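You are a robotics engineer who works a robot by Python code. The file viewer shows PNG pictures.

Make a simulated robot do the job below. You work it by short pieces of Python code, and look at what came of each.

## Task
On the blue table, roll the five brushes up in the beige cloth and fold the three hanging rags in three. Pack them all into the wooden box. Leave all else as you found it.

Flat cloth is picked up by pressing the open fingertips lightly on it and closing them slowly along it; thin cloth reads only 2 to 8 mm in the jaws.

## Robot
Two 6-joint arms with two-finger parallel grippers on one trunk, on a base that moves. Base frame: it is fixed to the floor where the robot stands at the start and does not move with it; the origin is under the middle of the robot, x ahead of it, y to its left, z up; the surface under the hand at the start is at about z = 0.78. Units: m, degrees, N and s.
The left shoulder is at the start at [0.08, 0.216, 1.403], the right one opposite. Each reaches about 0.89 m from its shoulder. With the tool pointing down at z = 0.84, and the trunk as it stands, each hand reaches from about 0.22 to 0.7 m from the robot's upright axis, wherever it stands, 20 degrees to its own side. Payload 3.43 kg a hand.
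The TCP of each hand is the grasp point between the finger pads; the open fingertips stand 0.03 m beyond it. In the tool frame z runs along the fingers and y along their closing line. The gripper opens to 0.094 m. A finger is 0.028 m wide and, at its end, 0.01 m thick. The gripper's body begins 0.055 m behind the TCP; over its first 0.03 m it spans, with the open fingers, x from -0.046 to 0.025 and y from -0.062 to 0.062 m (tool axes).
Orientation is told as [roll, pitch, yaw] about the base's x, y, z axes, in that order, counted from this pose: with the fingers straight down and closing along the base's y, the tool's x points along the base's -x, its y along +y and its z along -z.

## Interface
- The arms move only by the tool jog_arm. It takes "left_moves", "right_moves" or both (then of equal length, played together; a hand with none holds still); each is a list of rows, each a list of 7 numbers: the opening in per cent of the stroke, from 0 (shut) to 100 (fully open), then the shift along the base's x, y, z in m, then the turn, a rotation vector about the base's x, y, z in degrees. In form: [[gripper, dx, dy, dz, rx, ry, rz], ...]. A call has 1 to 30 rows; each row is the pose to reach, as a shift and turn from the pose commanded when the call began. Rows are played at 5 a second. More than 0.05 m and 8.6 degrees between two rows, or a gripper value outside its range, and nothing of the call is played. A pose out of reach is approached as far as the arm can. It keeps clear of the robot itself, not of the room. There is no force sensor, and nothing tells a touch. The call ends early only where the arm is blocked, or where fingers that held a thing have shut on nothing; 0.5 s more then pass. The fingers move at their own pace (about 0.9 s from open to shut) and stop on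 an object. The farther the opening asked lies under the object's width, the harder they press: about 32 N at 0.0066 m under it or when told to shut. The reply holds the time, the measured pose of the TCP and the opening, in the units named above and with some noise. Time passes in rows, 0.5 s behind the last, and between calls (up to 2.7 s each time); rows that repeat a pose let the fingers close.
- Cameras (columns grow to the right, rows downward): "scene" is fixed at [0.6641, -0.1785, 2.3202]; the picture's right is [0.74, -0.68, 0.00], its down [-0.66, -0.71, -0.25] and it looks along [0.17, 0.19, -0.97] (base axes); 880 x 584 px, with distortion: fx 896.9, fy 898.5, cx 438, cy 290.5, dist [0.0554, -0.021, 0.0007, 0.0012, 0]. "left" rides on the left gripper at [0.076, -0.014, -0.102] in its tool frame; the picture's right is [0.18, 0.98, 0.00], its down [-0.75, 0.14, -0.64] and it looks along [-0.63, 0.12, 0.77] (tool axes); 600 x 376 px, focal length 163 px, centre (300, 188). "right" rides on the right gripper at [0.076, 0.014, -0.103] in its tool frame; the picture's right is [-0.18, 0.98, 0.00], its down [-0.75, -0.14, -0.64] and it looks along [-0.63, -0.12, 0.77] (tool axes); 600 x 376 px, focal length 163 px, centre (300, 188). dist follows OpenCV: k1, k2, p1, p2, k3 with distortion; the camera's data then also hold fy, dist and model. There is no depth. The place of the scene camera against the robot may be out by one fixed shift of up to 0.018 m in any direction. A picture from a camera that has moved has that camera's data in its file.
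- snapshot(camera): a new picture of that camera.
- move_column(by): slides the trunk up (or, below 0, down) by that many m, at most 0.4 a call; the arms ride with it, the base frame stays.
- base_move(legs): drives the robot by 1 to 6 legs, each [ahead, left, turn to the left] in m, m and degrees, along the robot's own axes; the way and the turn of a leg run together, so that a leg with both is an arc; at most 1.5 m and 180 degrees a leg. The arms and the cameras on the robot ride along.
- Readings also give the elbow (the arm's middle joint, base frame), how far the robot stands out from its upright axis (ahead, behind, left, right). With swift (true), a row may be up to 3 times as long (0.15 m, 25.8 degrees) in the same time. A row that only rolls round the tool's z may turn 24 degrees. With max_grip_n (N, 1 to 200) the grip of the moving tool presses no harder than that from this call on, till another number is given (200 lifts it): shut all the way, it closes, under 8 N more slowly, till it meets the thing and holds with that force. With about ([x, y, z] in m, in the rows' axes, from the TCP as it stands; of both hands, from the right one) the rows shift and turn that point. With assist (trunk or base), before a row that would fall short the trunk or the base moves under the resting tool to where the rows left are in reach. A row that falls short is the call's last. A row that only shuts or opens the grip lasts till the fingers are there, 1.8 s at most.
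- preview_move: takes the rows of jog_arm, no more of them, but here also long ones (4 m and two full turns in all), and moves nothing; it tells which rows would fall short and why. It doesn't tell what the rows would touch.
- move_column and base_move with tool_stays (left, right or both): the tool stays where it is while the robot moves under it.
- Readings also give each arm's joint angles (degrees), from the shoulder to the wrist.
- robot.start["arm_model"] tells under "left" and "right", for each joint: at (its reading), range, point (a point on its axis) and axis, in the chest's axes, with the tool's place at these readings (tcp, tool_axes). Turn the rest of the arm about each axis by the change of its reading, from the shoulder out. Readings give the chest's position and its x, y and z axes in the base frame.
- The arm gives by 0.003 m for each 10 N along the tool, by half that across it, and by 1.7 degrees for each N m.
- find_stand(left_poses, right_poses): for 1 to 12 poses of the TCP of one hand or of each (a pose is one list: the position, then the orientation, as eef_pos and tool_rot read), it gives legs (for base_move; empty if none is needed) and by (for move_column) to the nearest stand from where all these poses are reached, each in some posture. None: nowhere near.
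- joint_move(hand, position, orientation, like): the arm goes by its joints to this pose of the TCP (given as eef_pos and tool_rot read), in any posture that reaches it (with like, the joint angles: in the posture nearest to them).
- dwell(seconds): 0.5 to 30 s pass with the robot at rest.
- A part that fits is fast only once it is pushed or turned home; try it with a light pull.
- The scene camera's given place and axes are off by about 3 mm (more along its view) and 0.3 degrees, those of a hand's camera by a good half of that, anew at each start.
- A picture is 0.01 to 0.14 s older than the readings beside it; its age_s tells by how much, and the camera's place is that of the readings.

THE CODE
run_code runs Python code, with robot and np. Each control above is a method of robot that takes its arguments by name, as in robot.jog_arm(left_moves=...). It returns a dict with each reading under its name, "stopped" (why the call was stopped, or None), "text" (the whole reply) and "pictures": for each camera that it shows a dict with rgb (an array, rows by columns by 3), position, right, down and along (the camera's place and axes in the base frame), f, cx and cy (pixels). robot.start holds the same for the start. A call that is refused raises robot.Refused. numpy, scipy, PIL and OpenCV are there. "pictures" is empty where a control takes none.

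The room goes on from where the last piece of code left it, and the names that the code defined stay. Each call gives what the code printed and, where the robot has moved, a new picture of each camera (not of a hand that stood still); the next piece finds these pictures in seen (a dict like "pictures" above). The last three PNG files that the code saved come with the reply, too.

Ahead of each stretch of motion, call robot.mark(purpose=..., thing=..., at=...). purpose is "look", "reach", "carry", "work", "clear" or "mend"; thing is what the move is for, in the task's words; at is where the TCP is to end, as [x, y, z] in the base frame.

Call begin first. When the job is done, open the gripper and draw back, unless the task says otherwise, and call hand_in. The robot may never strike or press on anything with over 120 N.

Request:
begin()

```text
The code runs in /workdir/runs/start0.
t: 0.0
left_eef_pos: [0.5709, 0.3206, 0.9852]
left_tool_rot: [0.0, 0.1, -0.1]
left_gripper_width: 0.094
left_joint angles: [12.1, 26.8, 0.0, 87.0, 0.0, -113.8, -12.1]
left_elbow: [0.272, 0.257, 1.097]
right_eef_pos: [0.5545, -0.1517, 0.908]
right_tool_rot: [-0.1, -0.1, -0.1]
right_gripper_width: 0.094
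right_joint angles: [-7.7, 20.3, 0.0, 82.9, -0.1, -103.2, 7.8]
right_elbow: [0.239, -0.194, 1.076]
trunk travel left (down, up): [-0.735, 0.105]
robot x, y, heading: [-0.0009, 0.003, 0.0]
stands out: [0.62, 0.33, 0.38, 0.3]
chest position: [0.0004, 0.0001, 1.4032]
chest axes: [[1.0, 0.0, -0.0003], [0.0, 1.0, 0.0], [0.0003, 0.0, 1.0]]
at 0 s; pictures: scene, right, left
```

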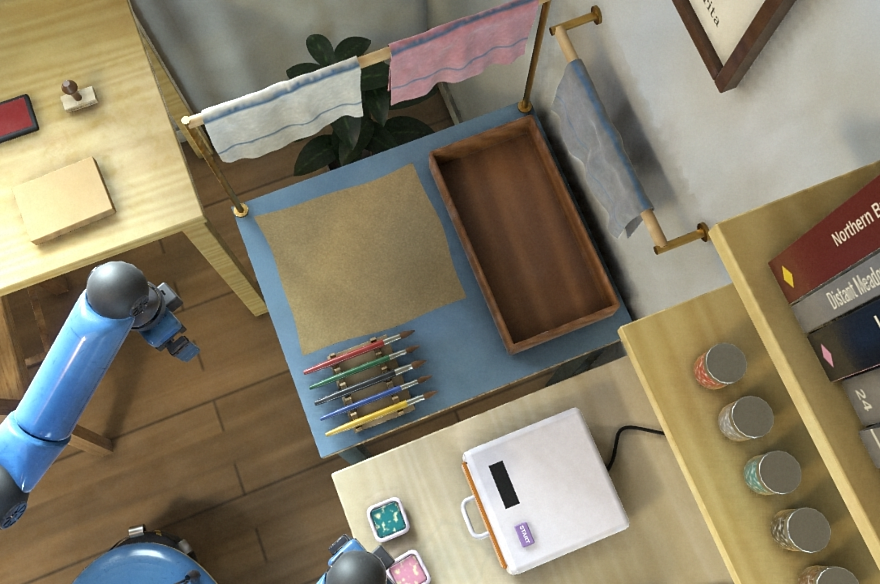

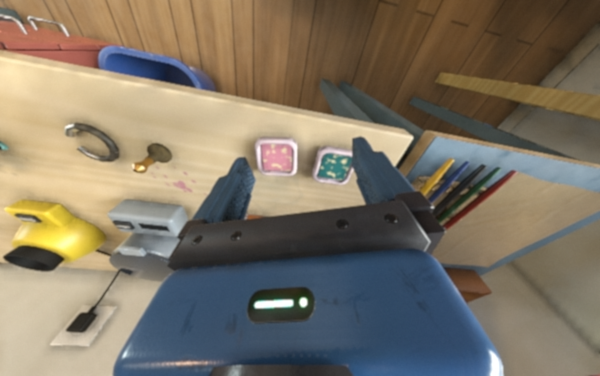

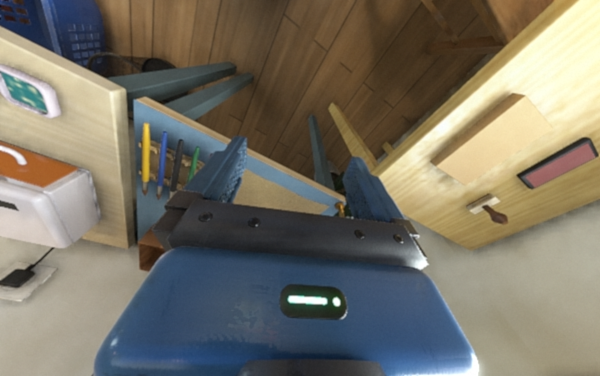

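```python
import json
s=robot.start
for k,v in s.items():
    if k!='pictures': print(k, v)
for k,p in s['pictures'].items():
    print(k,{a:(b if a!='rgb' else b.shape) for a,b in p.items()})
from PIL import Image
im=Image.fromarray(s['pictures']['scene']['rgb'])
im.crop((170,0,730,480)).resize((1680,1440),Image.LANCZOS).save('a.png')
print(dir(robot))
```

```text
stopped None
text t: 0.0
left_eef_pos: [0.5709, 0.3206, 0.9852]
left_tool_rot: [0.0, 0.1, -0.1]
left_gripper_width: 0.094
left_joint angles: [12.1, 26.8, 0.0, 87.0, 0.0, -113.8, -12.1]
left_elbow: [0.272, 0.257, 1.097]
right_eef_pos: [0.5545, -0.1517, 0.908]
right_tool_rot: [-0.1, -0.1, -0.1]
right_gripper_width: 0.094
right_joint angles: [-7.7, 20.3, 0.0, 82.9, -0.1, -103.2, 7.8]
right_elbow: [0.239, -0.194, 1.076]
trunk travel left (down, up): [-0.735, 0.105]
robot x, y, heading: [-0.0009, 0.003, 0.0]
stands out: [0.62, 0.33, 0.38, 0.3]
chest position: [0.0004, 0.0001, 1.4032]
chest axes: [[1.0, 0.0, -0.0003], [0.0, 1.0, 0.0], [0.0003, 0.0, 1.0]]
t 0.0
left_eef_pos [0.5709, 0.3206, 0.9852]
left_tool_rot [0.0, 0.1, -0.1]
left_gripper_width 0.094
left_joint angles [12.1, 26.8, 0.0, 87.0, 0.0, -113.8, -12.1]
left_elbow [0.272, 0.257, 1.097]
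right_eef_pos [0.5545, -0.1517, 0.908]
right_tool_rot [-0.1, -0.1, -0.1]
right_gripper_width 0.094
right_joint angles [-7.7, 20.3, 0.0, 82.9, -0.1, -103.2, 7.8]
right_elbow [0.239, -0.194, 1.076]
trunk travel left (down, up) [-0.735, 0.105]
robot x, y, heading [-0.0009, 0.003, 0.0]
stands out [0.62, 0.33, 0.38, 0.3]
chest position [0.0004, 0.0001, 1.4032]
chest axes [[1.0, 0.0, -0.0003], [0.0, 1.0, 0.0], [0.0003, 0.0, 1.0]]
arm_model {'left': {'at': [12.07, 26.79, 0.0, 86.96, 0.0, -113.8, -12.12], 'range': [[-107.0, 107.0], [-66.0, 124.0], [0.0, 0.0], [2.0, 147.0], [-164.0, 164.0], [-115.0, 115.0], [-172.0, 172.0]], 'point': [[0.0796, 0.2156, 0.1021], [0.0796, 0.2156, 0.0002], [0.1276, 0.2258, -0.0968], [0.2718, 0.2567, -0.3066], [0.3773, 0.2792, -0.2995], [0.5705, 0.3205, -0.2125], [0.5705, 0.3205, -0.2825]], 'axis': [[-0.0003, 0.0, 1.0], [0.2091, -0.9779, 0.0], [0.0, 0.0, 0.0], [0.2091, -0.9779, 0.0], [-0.895, -0.1914, -0.403], [0.2091, -0.9779, 0.0], [0.0006, 0.0001, 1.0]], 'slides': [False, False, False, False, False, False, False], 'tcp': [0.5704, 0.3205, -0.4175], 'tool_axes': [[-1.0, 0.0009, 0.0006], [0.0009, 1.0, -0.0001], [-0.0006, -0.0001, -1.0]]}, 'right': {'at': [-7.72, 20.35, 0.0, 82.93, -0.11, -103.22, 7.78], 'range': [[-107.0, 107.0], [-66.0, 124.0], [0.0, 0.0], [2.0, 147.0], [-164.0, 164.0], [-115.0, 115.0], [-172.0, 172.0]], 'point': [[0.0796, -0.2157, 0.1021], [0.0796, -0.2157, 0.0002], [0.1171, -0.2106, -0.1017], [0.239, -0.1941, -0.3267], [0.3454, -0.1796, -0.3393], [0.5537, -0.1514, -0.2897], [0.5538, -0.1515, -0.3597]], 'axis': [[0.0003, 0.0, -1.0], [0.1344, -0.9909, 0.0], [0.0, 0.0, 0.0], [0.1344, -0.9909, 0.0], [0.9644, 0.1308, 0.23], [0.1339, -0.991, 0.0019], [0.0015, -0.0017, -1.0]], 'slides': [False, False, False, False, False, False, False], 'tcp':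 [0.554, -0.1518, -0.4947], 'tool_axes': [[-1.0, 0.0014, -0.0015], [0.0014, 1.0, -0.0017], [0.0015, -0.0017, -1.0]]}}
scene {'position': array([ 0.6641, -0.1785,  2.3202]), 'right': array([ 0.7357, -0.6773,  0.    ]), 'down': array([-0.6553, -0.7118, -0.253 ]), 'along': array([ 0.1713,  0.1861, -0.9675]), 'f': 896.9, 'cx': 438.0, 'cy': 290.5, 'fy': 898.5, 'dist': array([ 0.0554, -0.021 ,  0.0007,  0.0012,  0.    ]), 'model': 'radial', 'age_s': 0.045, 'rgb': (584, 880, 3)}
right {'position': array([ 0.4781, -0.1364,  1.0104]), 'right': array([ 0.1857,  0.9826, -0.0014]), 'down': array([ 0.7528, -0.1414,  0.643 ]), 'along': array([ 0.6316, -0.1205, -0.7659]), 'f': 163.2, 'cx': 300.0, 'cy': 188.0, 'age_s': 0.034, 'rgb': (376, 600, 3)}
left {'position': array([0.4946, 0.3062, 1.0892]), 'right': array([-1.829e-01,  9.832e-01,  6.000e-04]), 'down': array([0.7545, 0.14  , 0.6412]), 'along': array([ 0.6303,  0.1178, -0.7674]), 'f': 163.2, 'cx': 300.0, 'cy': 188.0, 'age_s': 0.049, 'rgb': (376, 600, 3)}
['Refused', '__class__', '__delattr__', '__dict__', '__dir__', '__doc__', '__eq__', '__firstlineno__', '__format__', '__ge__', '__getattr__', '__getattribute__', '__getstate__', '__gt__', '__hash__', '__init__', '__init_subclass__', '__le__', '__lt__', '__module__', '__ne__', '__new__', '__reduce__', '__reduce_ex__', '__repr__', '__setattr__', '__sizeof__', '__static_attributes__', '__str__', '__subclasshook__', '__weakref__', '_answer', '_n', 'start']
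at 0 s; pictures: a.png
```

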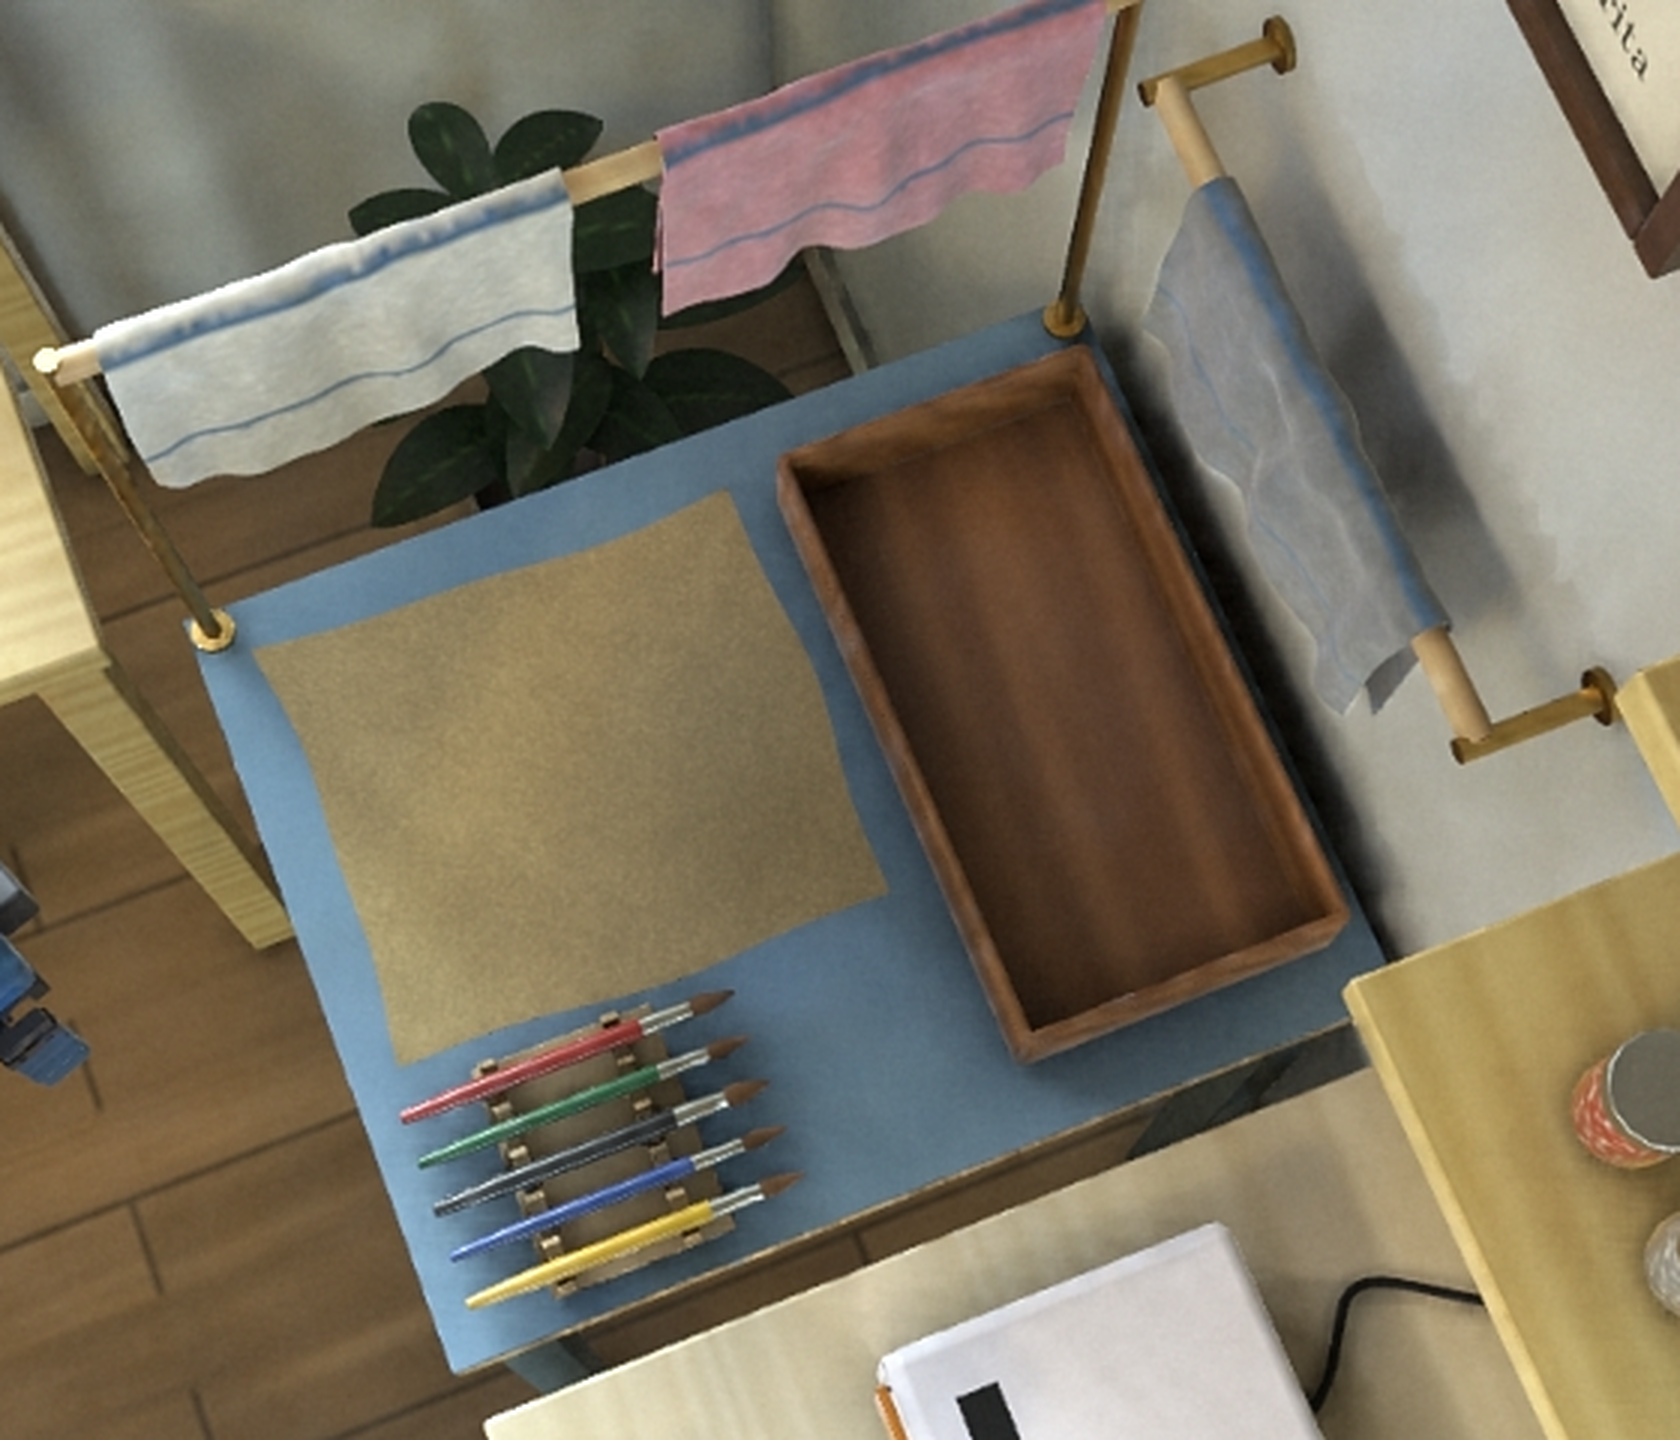

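```python
import cv2
from PIL import Image, ImageDraw
from scipy.spatial.transform import Rotation as Rot
np.set_printoptions(precision=4,suppress=True,linewidth=160)
def ray(p,u,v):
    fy=p.get('fy',p['f'])
    if 'dist' in p and p['dist'] is not None:
        K=np.array([[p['f'],0,p['cx']],[0,fy,p['cy']],[0,0,1]])
        x,y=cv2.undistortPoints(np.array([[[u,v]]],float),K,np.array(p['dist'],float))[0,0]
    else:
        x,y=(u-p['cx'])/p['f'],(v-p['cy'])/fy
    d=np.array(p['along'])+x*np.array(p['right'])+y*np.array(p['down'])
    return np.array(p['position'],float),d/np.linalg.norm(d)
def onz(p,u,v,z):
    o,d=ray(p,u,v); return o+d*(z-o[2])/d[2]
def proj(p,P):
    P=np.asarray(P,float); Q=P-np.array(p['position'])
    Z=Q@np.array(p['along']); x=Q@np.array(p['right'])/Z; y=Q@np.array(p['down'])/Z
    if 'dist' in p and p['dist'] is not None:
        k1,k2,p1,p2,k3=p['dist']; r2=x*x+y*y; k=1+k1*r2+k2*r2**2+k3*r2**3
        x,y=x*k+2*p1*x*y+p2*(r2+2*x*x), y*k+p1*(r2+2*y*y)+2*p2*x*y
    u=p['cx']+p['f']*x; v=p['cy']+p.get('fy',p['f'])*y
    u=np.where(Z>0.01,u,-1e4)
    return np.stack([u,v],-1)
def tri(*obs):
    A=np.zeros((3,3));b=np.zeros(3);R=[]
    for p,u,v in obs:
        o,d=ray(p,u,v); M=np.eye(3)-np.outer(d,d); A+=M;b+=M@o;R.append((o,M))
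    X=np.linalg.solve(A,b)
    return X,[round(float(np.linalg.norm(M@(X-o))),4) for o,M in R]
def crop(p,box,k,name,grid=0):
    im=Image.fromarray(p['rgb']).crop(box); im=im.resize((im.width*k,im.height*k),Image.BICUBIC)
    if grid:
        d=ImageDraw.Draw(im)
        for u in range((box[0]//grid+1)*grid,box[2],grid):
            d.line([((u-box[0]+.5)*k,0),((u-box[0]+.5)*k,8)],fill='yellow'); d.text(((u-box[0])*k,10),str(u),fill='yellow')
        for v in range((box[1]//grid+1)*grid,box[3],grid):
            d.line([(0,(v-box[1]+.5)*k),(8,(v-box[1]+.5)*k)],fill='yellow'); d.text((10,(v-box[1])*k),str(v),fill='yellow')
    im.save(name)
S0=s['pictures']['scene'];L0=s['pictures']['left'];R0=s['pictures']['right']
crop(L0,(100,70,380,290),5,'a.png',20)
crop(R0,(300,70,600,310),5,'b.png',20)
crop(S0,(290,310,460,490),7,'c.png',20)
```

```text
at 0 s; pictures: a.png, b.png, c.png
```

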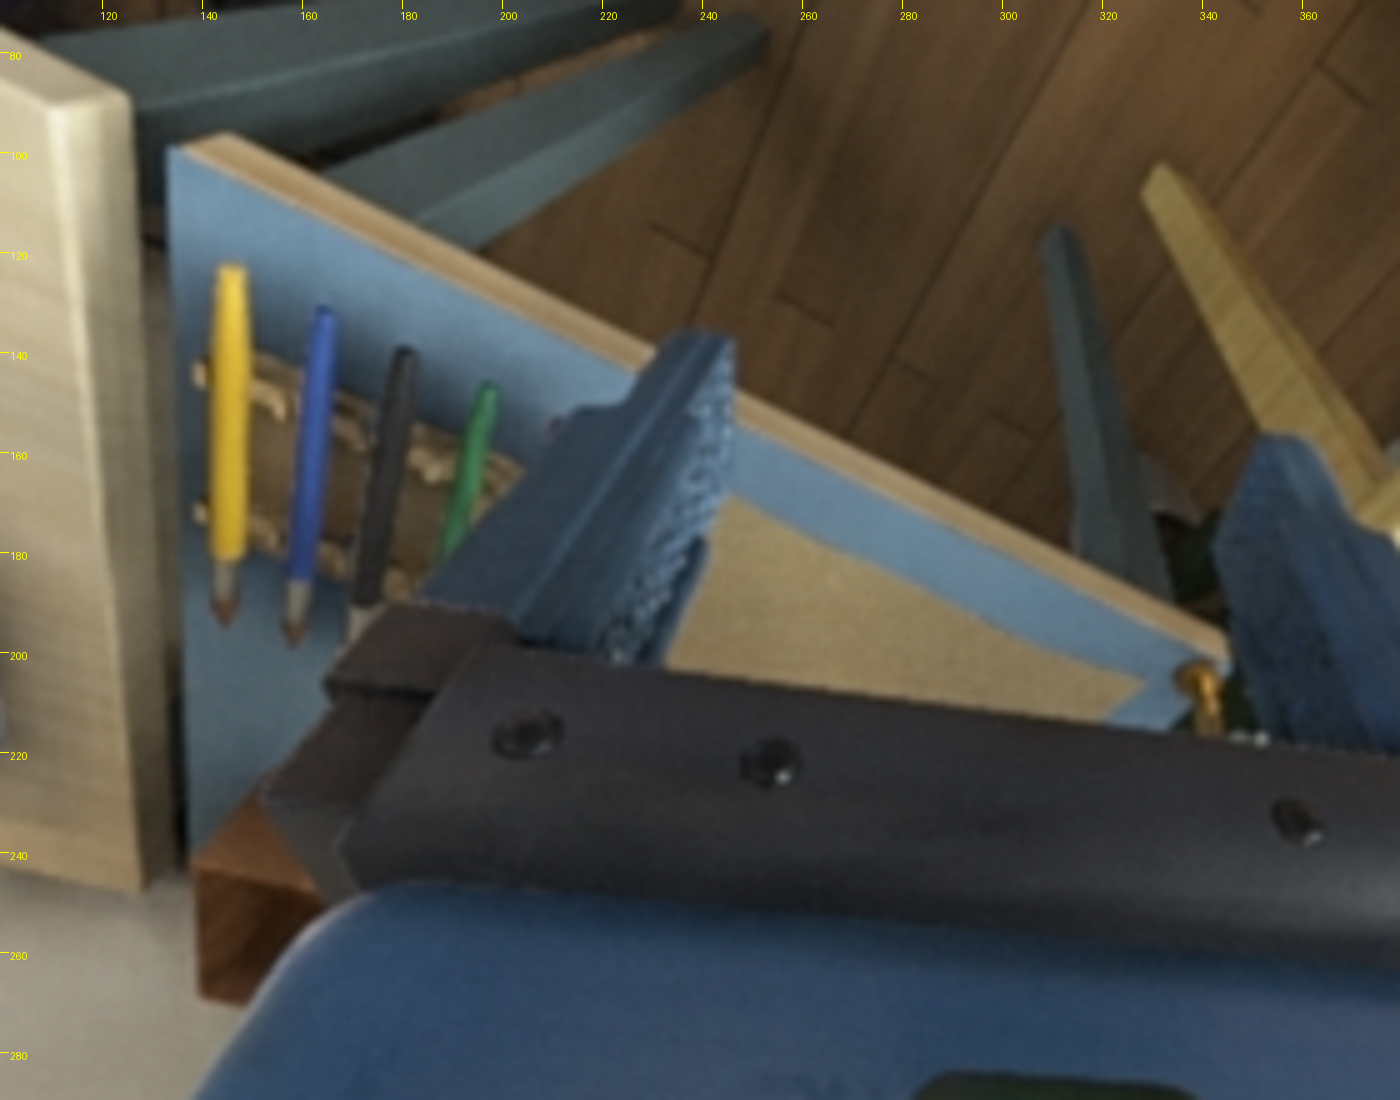

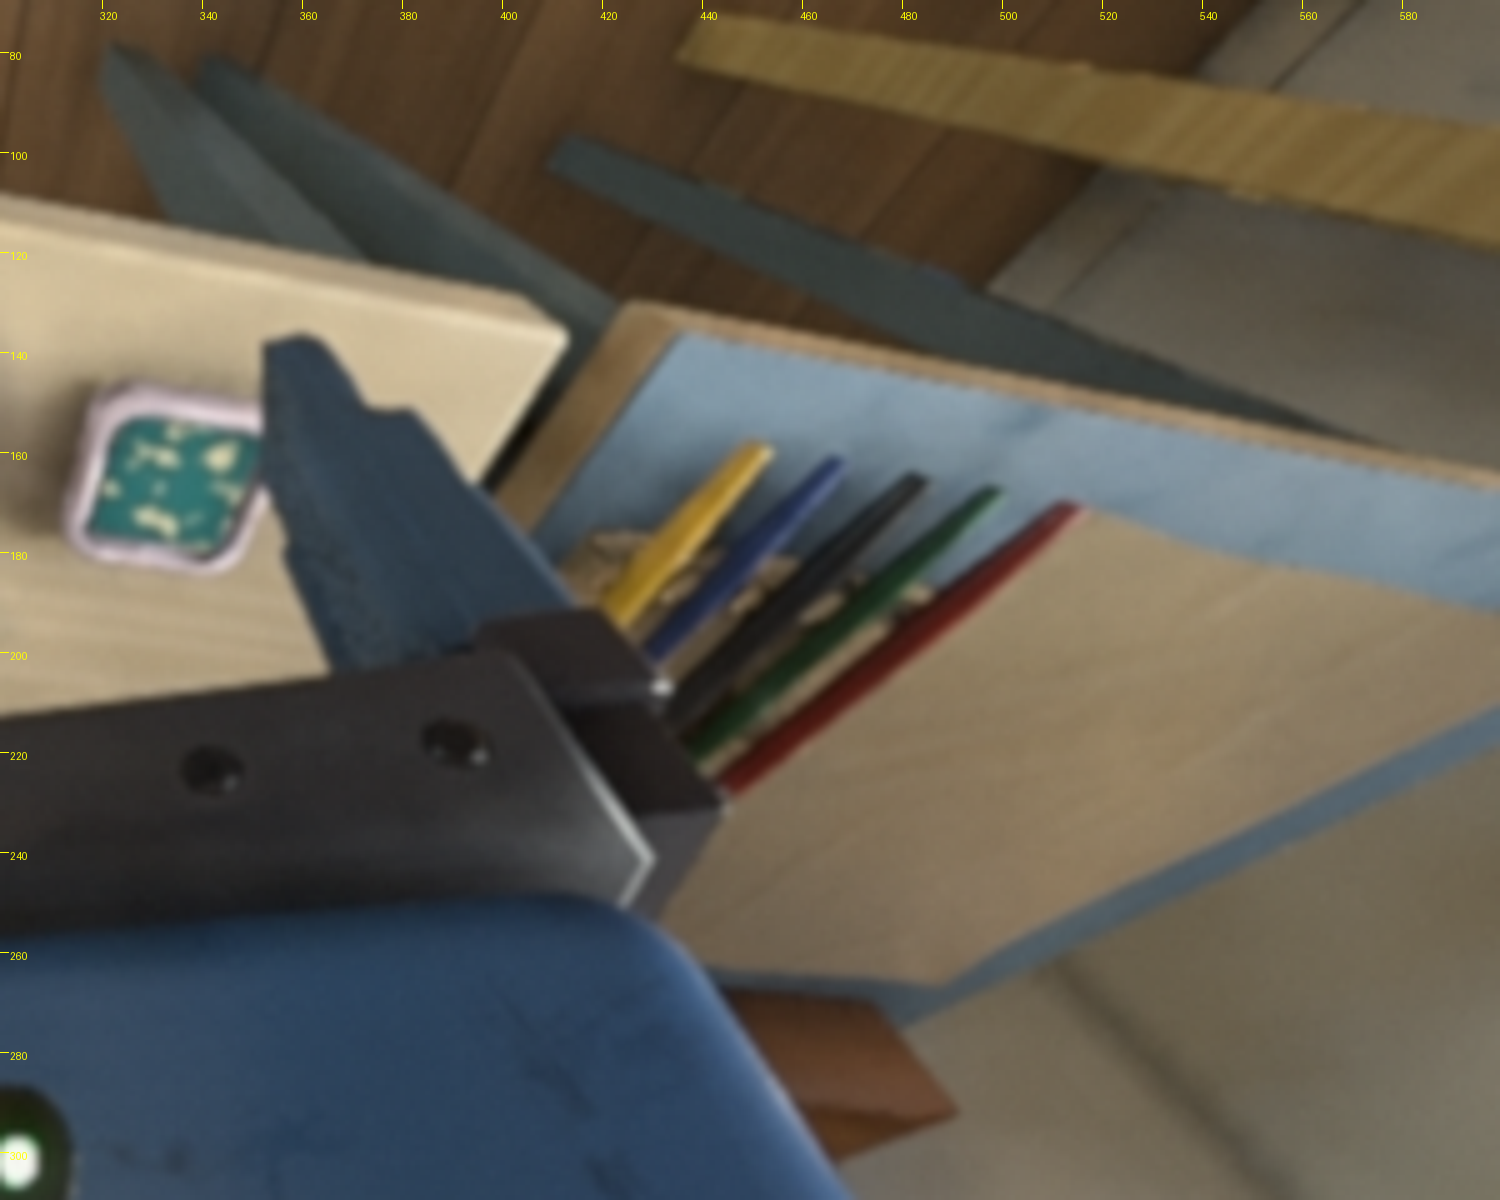

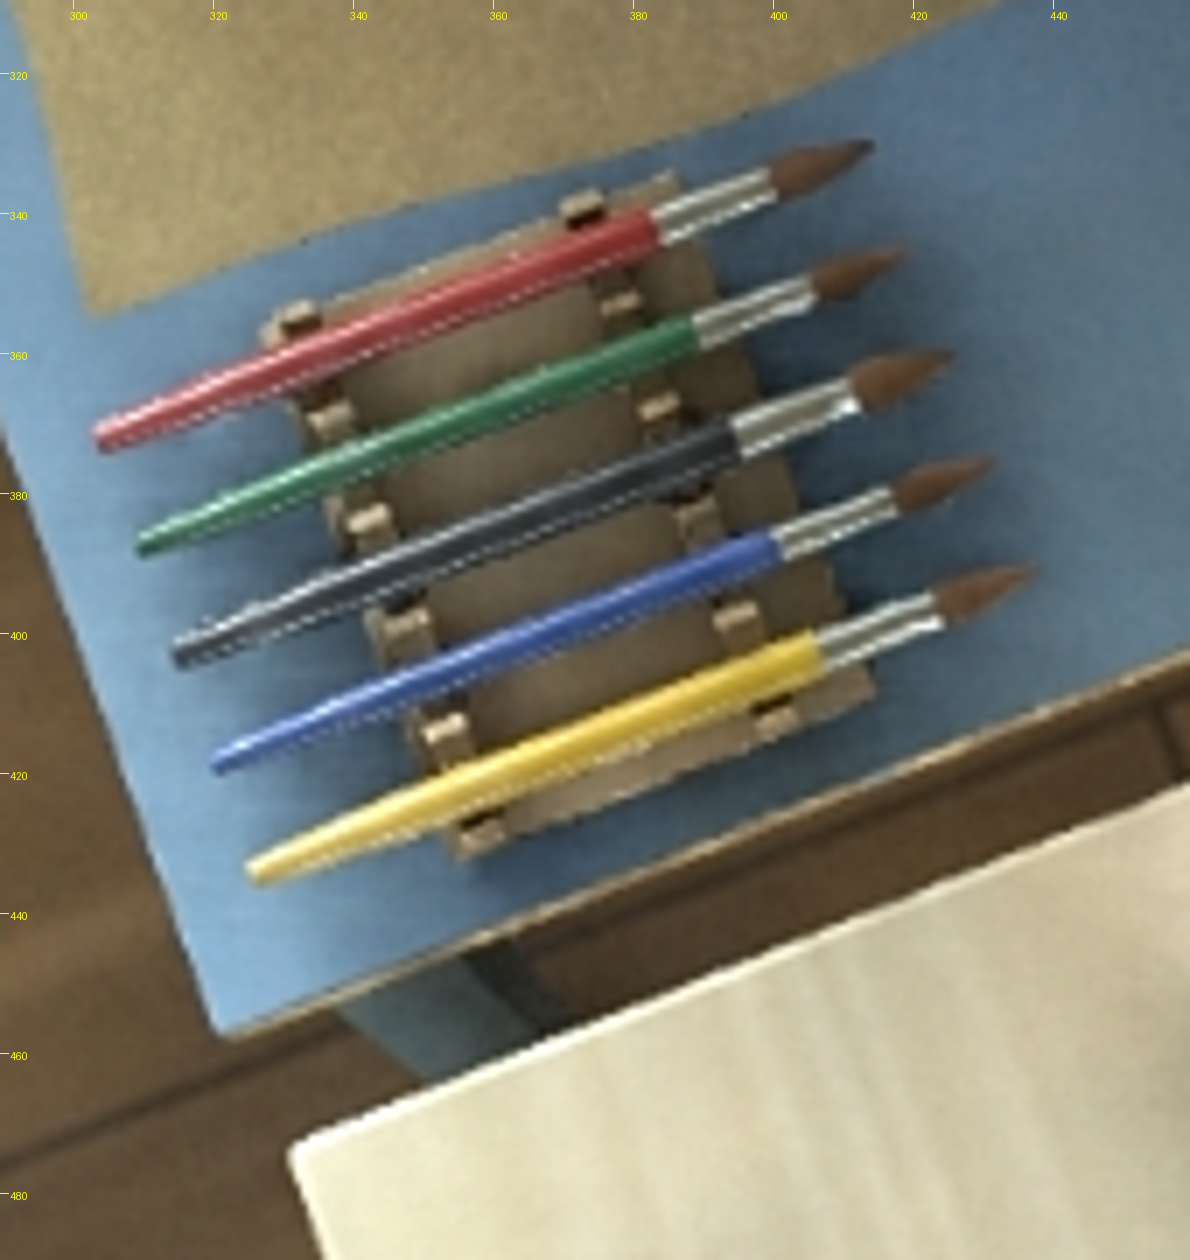

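```python
def c(box,k,x,y): return (box[0]+x/k-.5, box[1]+y/k-.5)
bL=(100,70);bR=(300,70);bS=(290,310)
F={'corner':((168,149),(682,331),(220,1038)),
'yel':((232,268),(762,450),(253,873)),
'blu':((326,310),(838,460),(214,768)),
'blk':((405,350),(920,478),(178,655)),
'grn':((490,386),(996,490),(138,547)),
'other':((60,108),(570,340),(290,1152))}
for n,(a,b,d) in F.items():
    X,e=tri((L0,*c(bL,5,*a)),(R0,*c(bR,5,*b)))
    Y=onz(S0,*c(bS,7,*d),X[2])
    print(n,X,e,Y,Y-X, tri((L0,*c(bL,5,*a)),(R0,*c(bR,5,*b)),(S0,*c(bS,7,*d))))
print('cloth far-left', tri((L0,*c(bL,5,1148,682)),(S0,*c((170,0),3,254,650))))
print('cloth far-back', tri((R0,*c(bR,5,940,985)),(S0,*c((170,0),3,727,490))))
print('box far', tri((R0,*c(bR,5,958,1110)),(S0,*c((170,0),3,780,455))))
print('box near', tri((L0,*c(bL,5,192,862)),(S0,*c((170,0),3,1020,1062))))
print('box near2', tri((L0,*c(bL,5,198,997)),(S0,*c((170,0),3,1350,925))))
```

```text
corner [0.6072 0.0395 0.7801] [0.0001, 0.0001] [0.594  0.0373 0.7801] [-0.0132 -0.0021  0.    ] (array([0.602 , 0.0383, 0.783 ]), [0.0055, 0.0036, 0.0079])
yel [0.6384 0.0599 0.7991] [0.0011, 0.0011] [0.626  0.0588 0.7991] [-0.0125 -0.0012  0.    ] (array([0.6331, 0.0591, 0.8019]), [0.0045, 0.0045, 0.0071])
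blu [0.6488 0.0858 0.797 ] [0.0004, 0.0004] [0.6353 0.0844 0.797 ] [-0.0135 -0.0014 -0.    ] (array([0.643 , 0.0848, 0.8001]), [0.0051, 0.0043, 0.0076])
blk [0.6587 0.111  0.7989] [0.0005, 0.0005] [0.6467 0.1106 0.7989] [-0.012  -0.0003  0.    ] (array([0.6534, 0.1103, 0.8018]), [0.0042, 0.0043, 0.0067])
grn [0.6691 0.138  0.7973] [0.0005, 0.0005] [0.6566 0.1375 0.7973] [-0.0126 -0.0005  0.    ] (array([0.6634, 0.1371, 0.8004]), [0.0044, 0.0046, 0.0069])
other [0.6025 0.0084 0.7794] [0.0017, 0.0017] [0.5888 0.0057 0.7794] [-0.0136 -0.0028 -0.    ] (array([0.5971, 0.0071, 0.7823]), [0.005, 0.0052, 0.0083])
cloth far-left (array([0.785 , 0.4391, 0.7922]), [0.0013, 0.0013])
cloth far-back (array([1.0652, 0.3243, 0.7872]), [0.0026, 0.0026])
box far (array([1.0883, 0.3   , 0.8448]), [0.0032, 0.0032])
box near (array([ 0.9448, -0.0492,  0.8487]), [0.0086, 0.0086])
box near2 (array([ 1.1332, -0.1207,  0.8446]), [0.0045, 0.0045])
at 0 s; pictures: none, as the robot has not moved
```

```python
SH=np.array([0.0128,0.0012,0.0])
def fix(p):
    if 'dist' in p and not p.get('fixed'):
        p=dict(p); p['position']=np.array(p['position'])+SH; p['fixed']=True
    return p
S0=fix(S0)
def A(x,y): return c((170,0),3,x,y)
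cs=[onz(S0,*A(*q),0.78) for q in [(452,1372),(183,622),(1075,298),(1385,958),(1340,1025)]]
print(cs)
d=cs[1]-cs[0]; print(np.degrees(np.arctan2(d[1],d[0]))-90,np.linalg.norm(d))
d=cs[4]-cs[0]; print(np.degrees(np.arctan2(d[1],d[0])),np.linalg.norm(d))
d=cs[2]-cs[1]; print(np.degrees(np.arctan2(d[1],d[0])),np.linalg.norm(d))
```

```text
[array([0.6069, 0.0406, 0.78  ]), array([0.7787, 0.4893, 0.78  ]), array([1.3244, 0.2777, 0.78  ]), array([ 1.1642, -0.1483,  0.78  ]), array([ 1.1164, -0.1585,  0.78  ])]
-20.948939987575727 0.480447026259022
-21.346047238540567 0.5470731655951961
-21.191023940621825 0.5853320434565802
at 0 s; pictures: none, as the robot has not moved
```

```python
TH=-21.2; O=np.array([0.607,0.040,0.0])
RT=Rot.from_euler('z',TH,degrees=True).as_matrix()
def W(u,v=None,z=None):
    if v is None: return np.asarray(u,float)@RT.T+O
    return RT@np.array([u,v,z],float)+O
def T(P): return (np.asarray(P,float)-O)@RT
def ortho(p,z,box=(-0.1,-0.1,0.75,0.6),res=0.0007,name=None,step=0.05):
    # picture: up = +u , left = +v
    p=fix(p)
    us=np.arange(box[2],box[0],-res); vs=np.arange(box[3],box[1],-res)
    U,V=np.meshgrid(us,vs,indexing='ij')
    P=W(np.stack([U,V,np.full_like(U,z)],-1))
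    q=proj(p,P).astype(np.float32)
    img=cv2.remap(p['rgb'],q[...,0],q[...,1],cv2.INTER_CUBIC)
    im=Image.fromarray(img); d=ImageDraw.Draw(im)
    for u in np.arange(np.ceil(box[0]/step)*step,box[2],step):
        y=(box[2]-u)/res; d.text((2,y-5),'%.2f'%u,fill='yellow')
        for v in np.arange(np.ceil(box[1]/step)*step,box[3],step):
            x=(box[3]-v)/res; d.line([(x-3,y),(x+3,y)],fill='yellow'); d.line([(x,y-3),(x,y+3)],fill='yellow')
    for v in np.arange(np.ceil(box[1]/step)*step,box[3],step):
        d.text(((box[3]-v)/res-10,2),'%.2f'%v,fill='yellow')
    if name: im.save(name)
    return im
ortho(S0,0.78,name='a.png')
ortho(S0,0.78,box=(-0.9,-0.6,0.9,1.1),res=0.0015,name='b.png',step=0.1)
def Ts(q,z): return T(onz(S0,*A(*q),z))
for n,q in dict(c1=(398,1065),c2=(254,650),c3=(727,490),c4=(888,890),p1=(212,630),p2=(1064,318)).items(): print(n,Ts(q,0.782))
for z in (0.84,0.85):
  for n,q in dict(b1=(1020,1062),b2=(778,455),b3=(1088,342),b4=(1350,925)).items(): print(n,Ts(q,z))
# posts vertical
def vert(base,q):
    o,d=ray(S0,*A(*q)); t=((base[:2]-o[:2])@d[:2])/(d[:2]@d[:2]); X=o+t*d; return T(X),np.linalg.norm(X[:2]-base[:2])
print(vert(onz(S0,*A(212,630),0.784),(47,360)))
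print('robot',T([0,0,0]))
```

```text
c1 [0.0289 0.1765 0.782 ]
c2 [0.0319 0.4477 0.782 ]
c3 [0.3344 0.4402 0.782 ]
c4 [0.3322 0.1696 0.782 ]
p1 [0.0124 0.4689 0.782 ]
p2 [0.5707 0.4702 0.782 ]
b1 [0.3567 0.0379 0.84  ]
b2 [0.3632 0.4266 0.84  ]
b3 [0.5619 0.4262 0.84  ]
b4 [0.56   0.0425 0.84  ]
b1 [0.3553 0.0365 0.85  ]
b2 [0.3618 0.4225 0.85  ]
b3 [0.5591 0.4221 0.85  ]
b4 [0.5572 0.0411 0.85  ]
(array([0.0145, 0.4685, 1.1525]), np.float64(0.0019383606688981583))
robot [-0.5515 -0.2568  0.    ]
at 0 s; pictures: a.png, b.png
```

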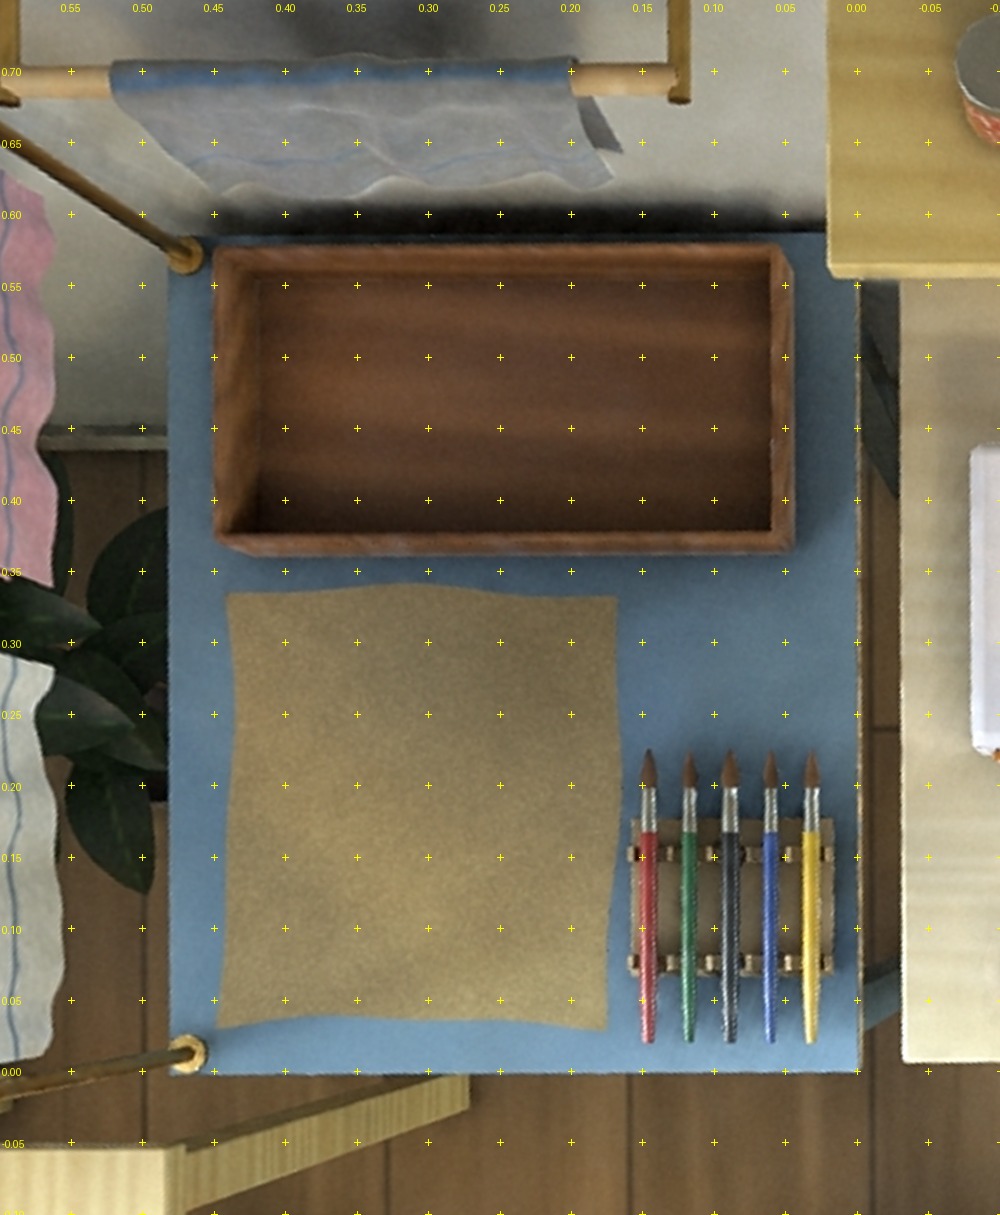

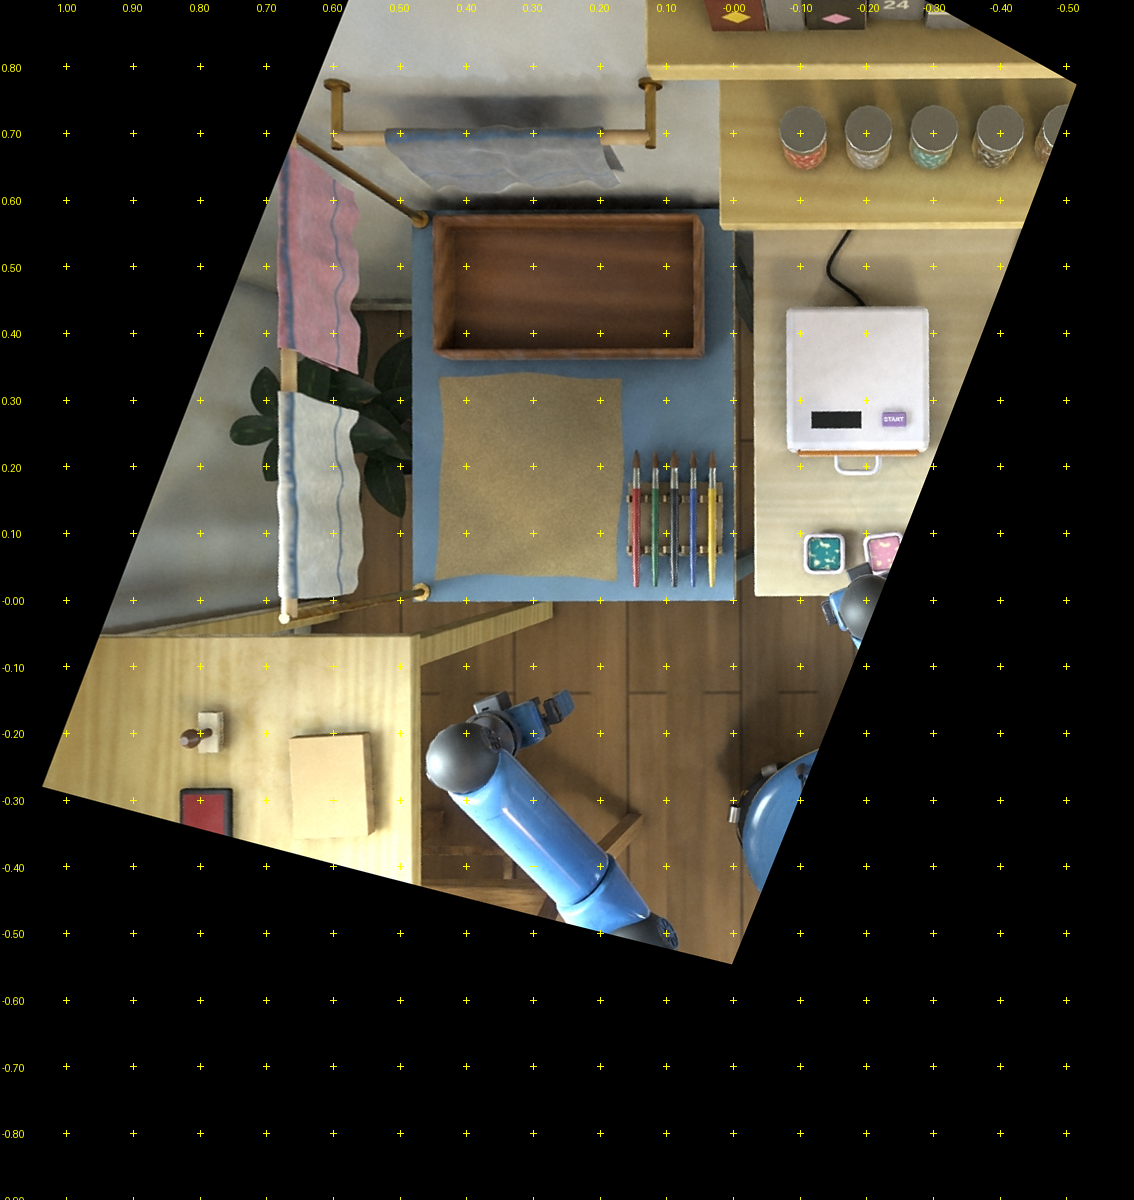

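```python
crop(S0,(0,200,340,584),4,'a.png',20)
crop(L0,(300,0,600,260),5,'b.png',20)
crop(S0,(520,0,880,380),4,'c.png',20)
```

```text
at 0 s; pictures: a.png, b.png, c.png
```

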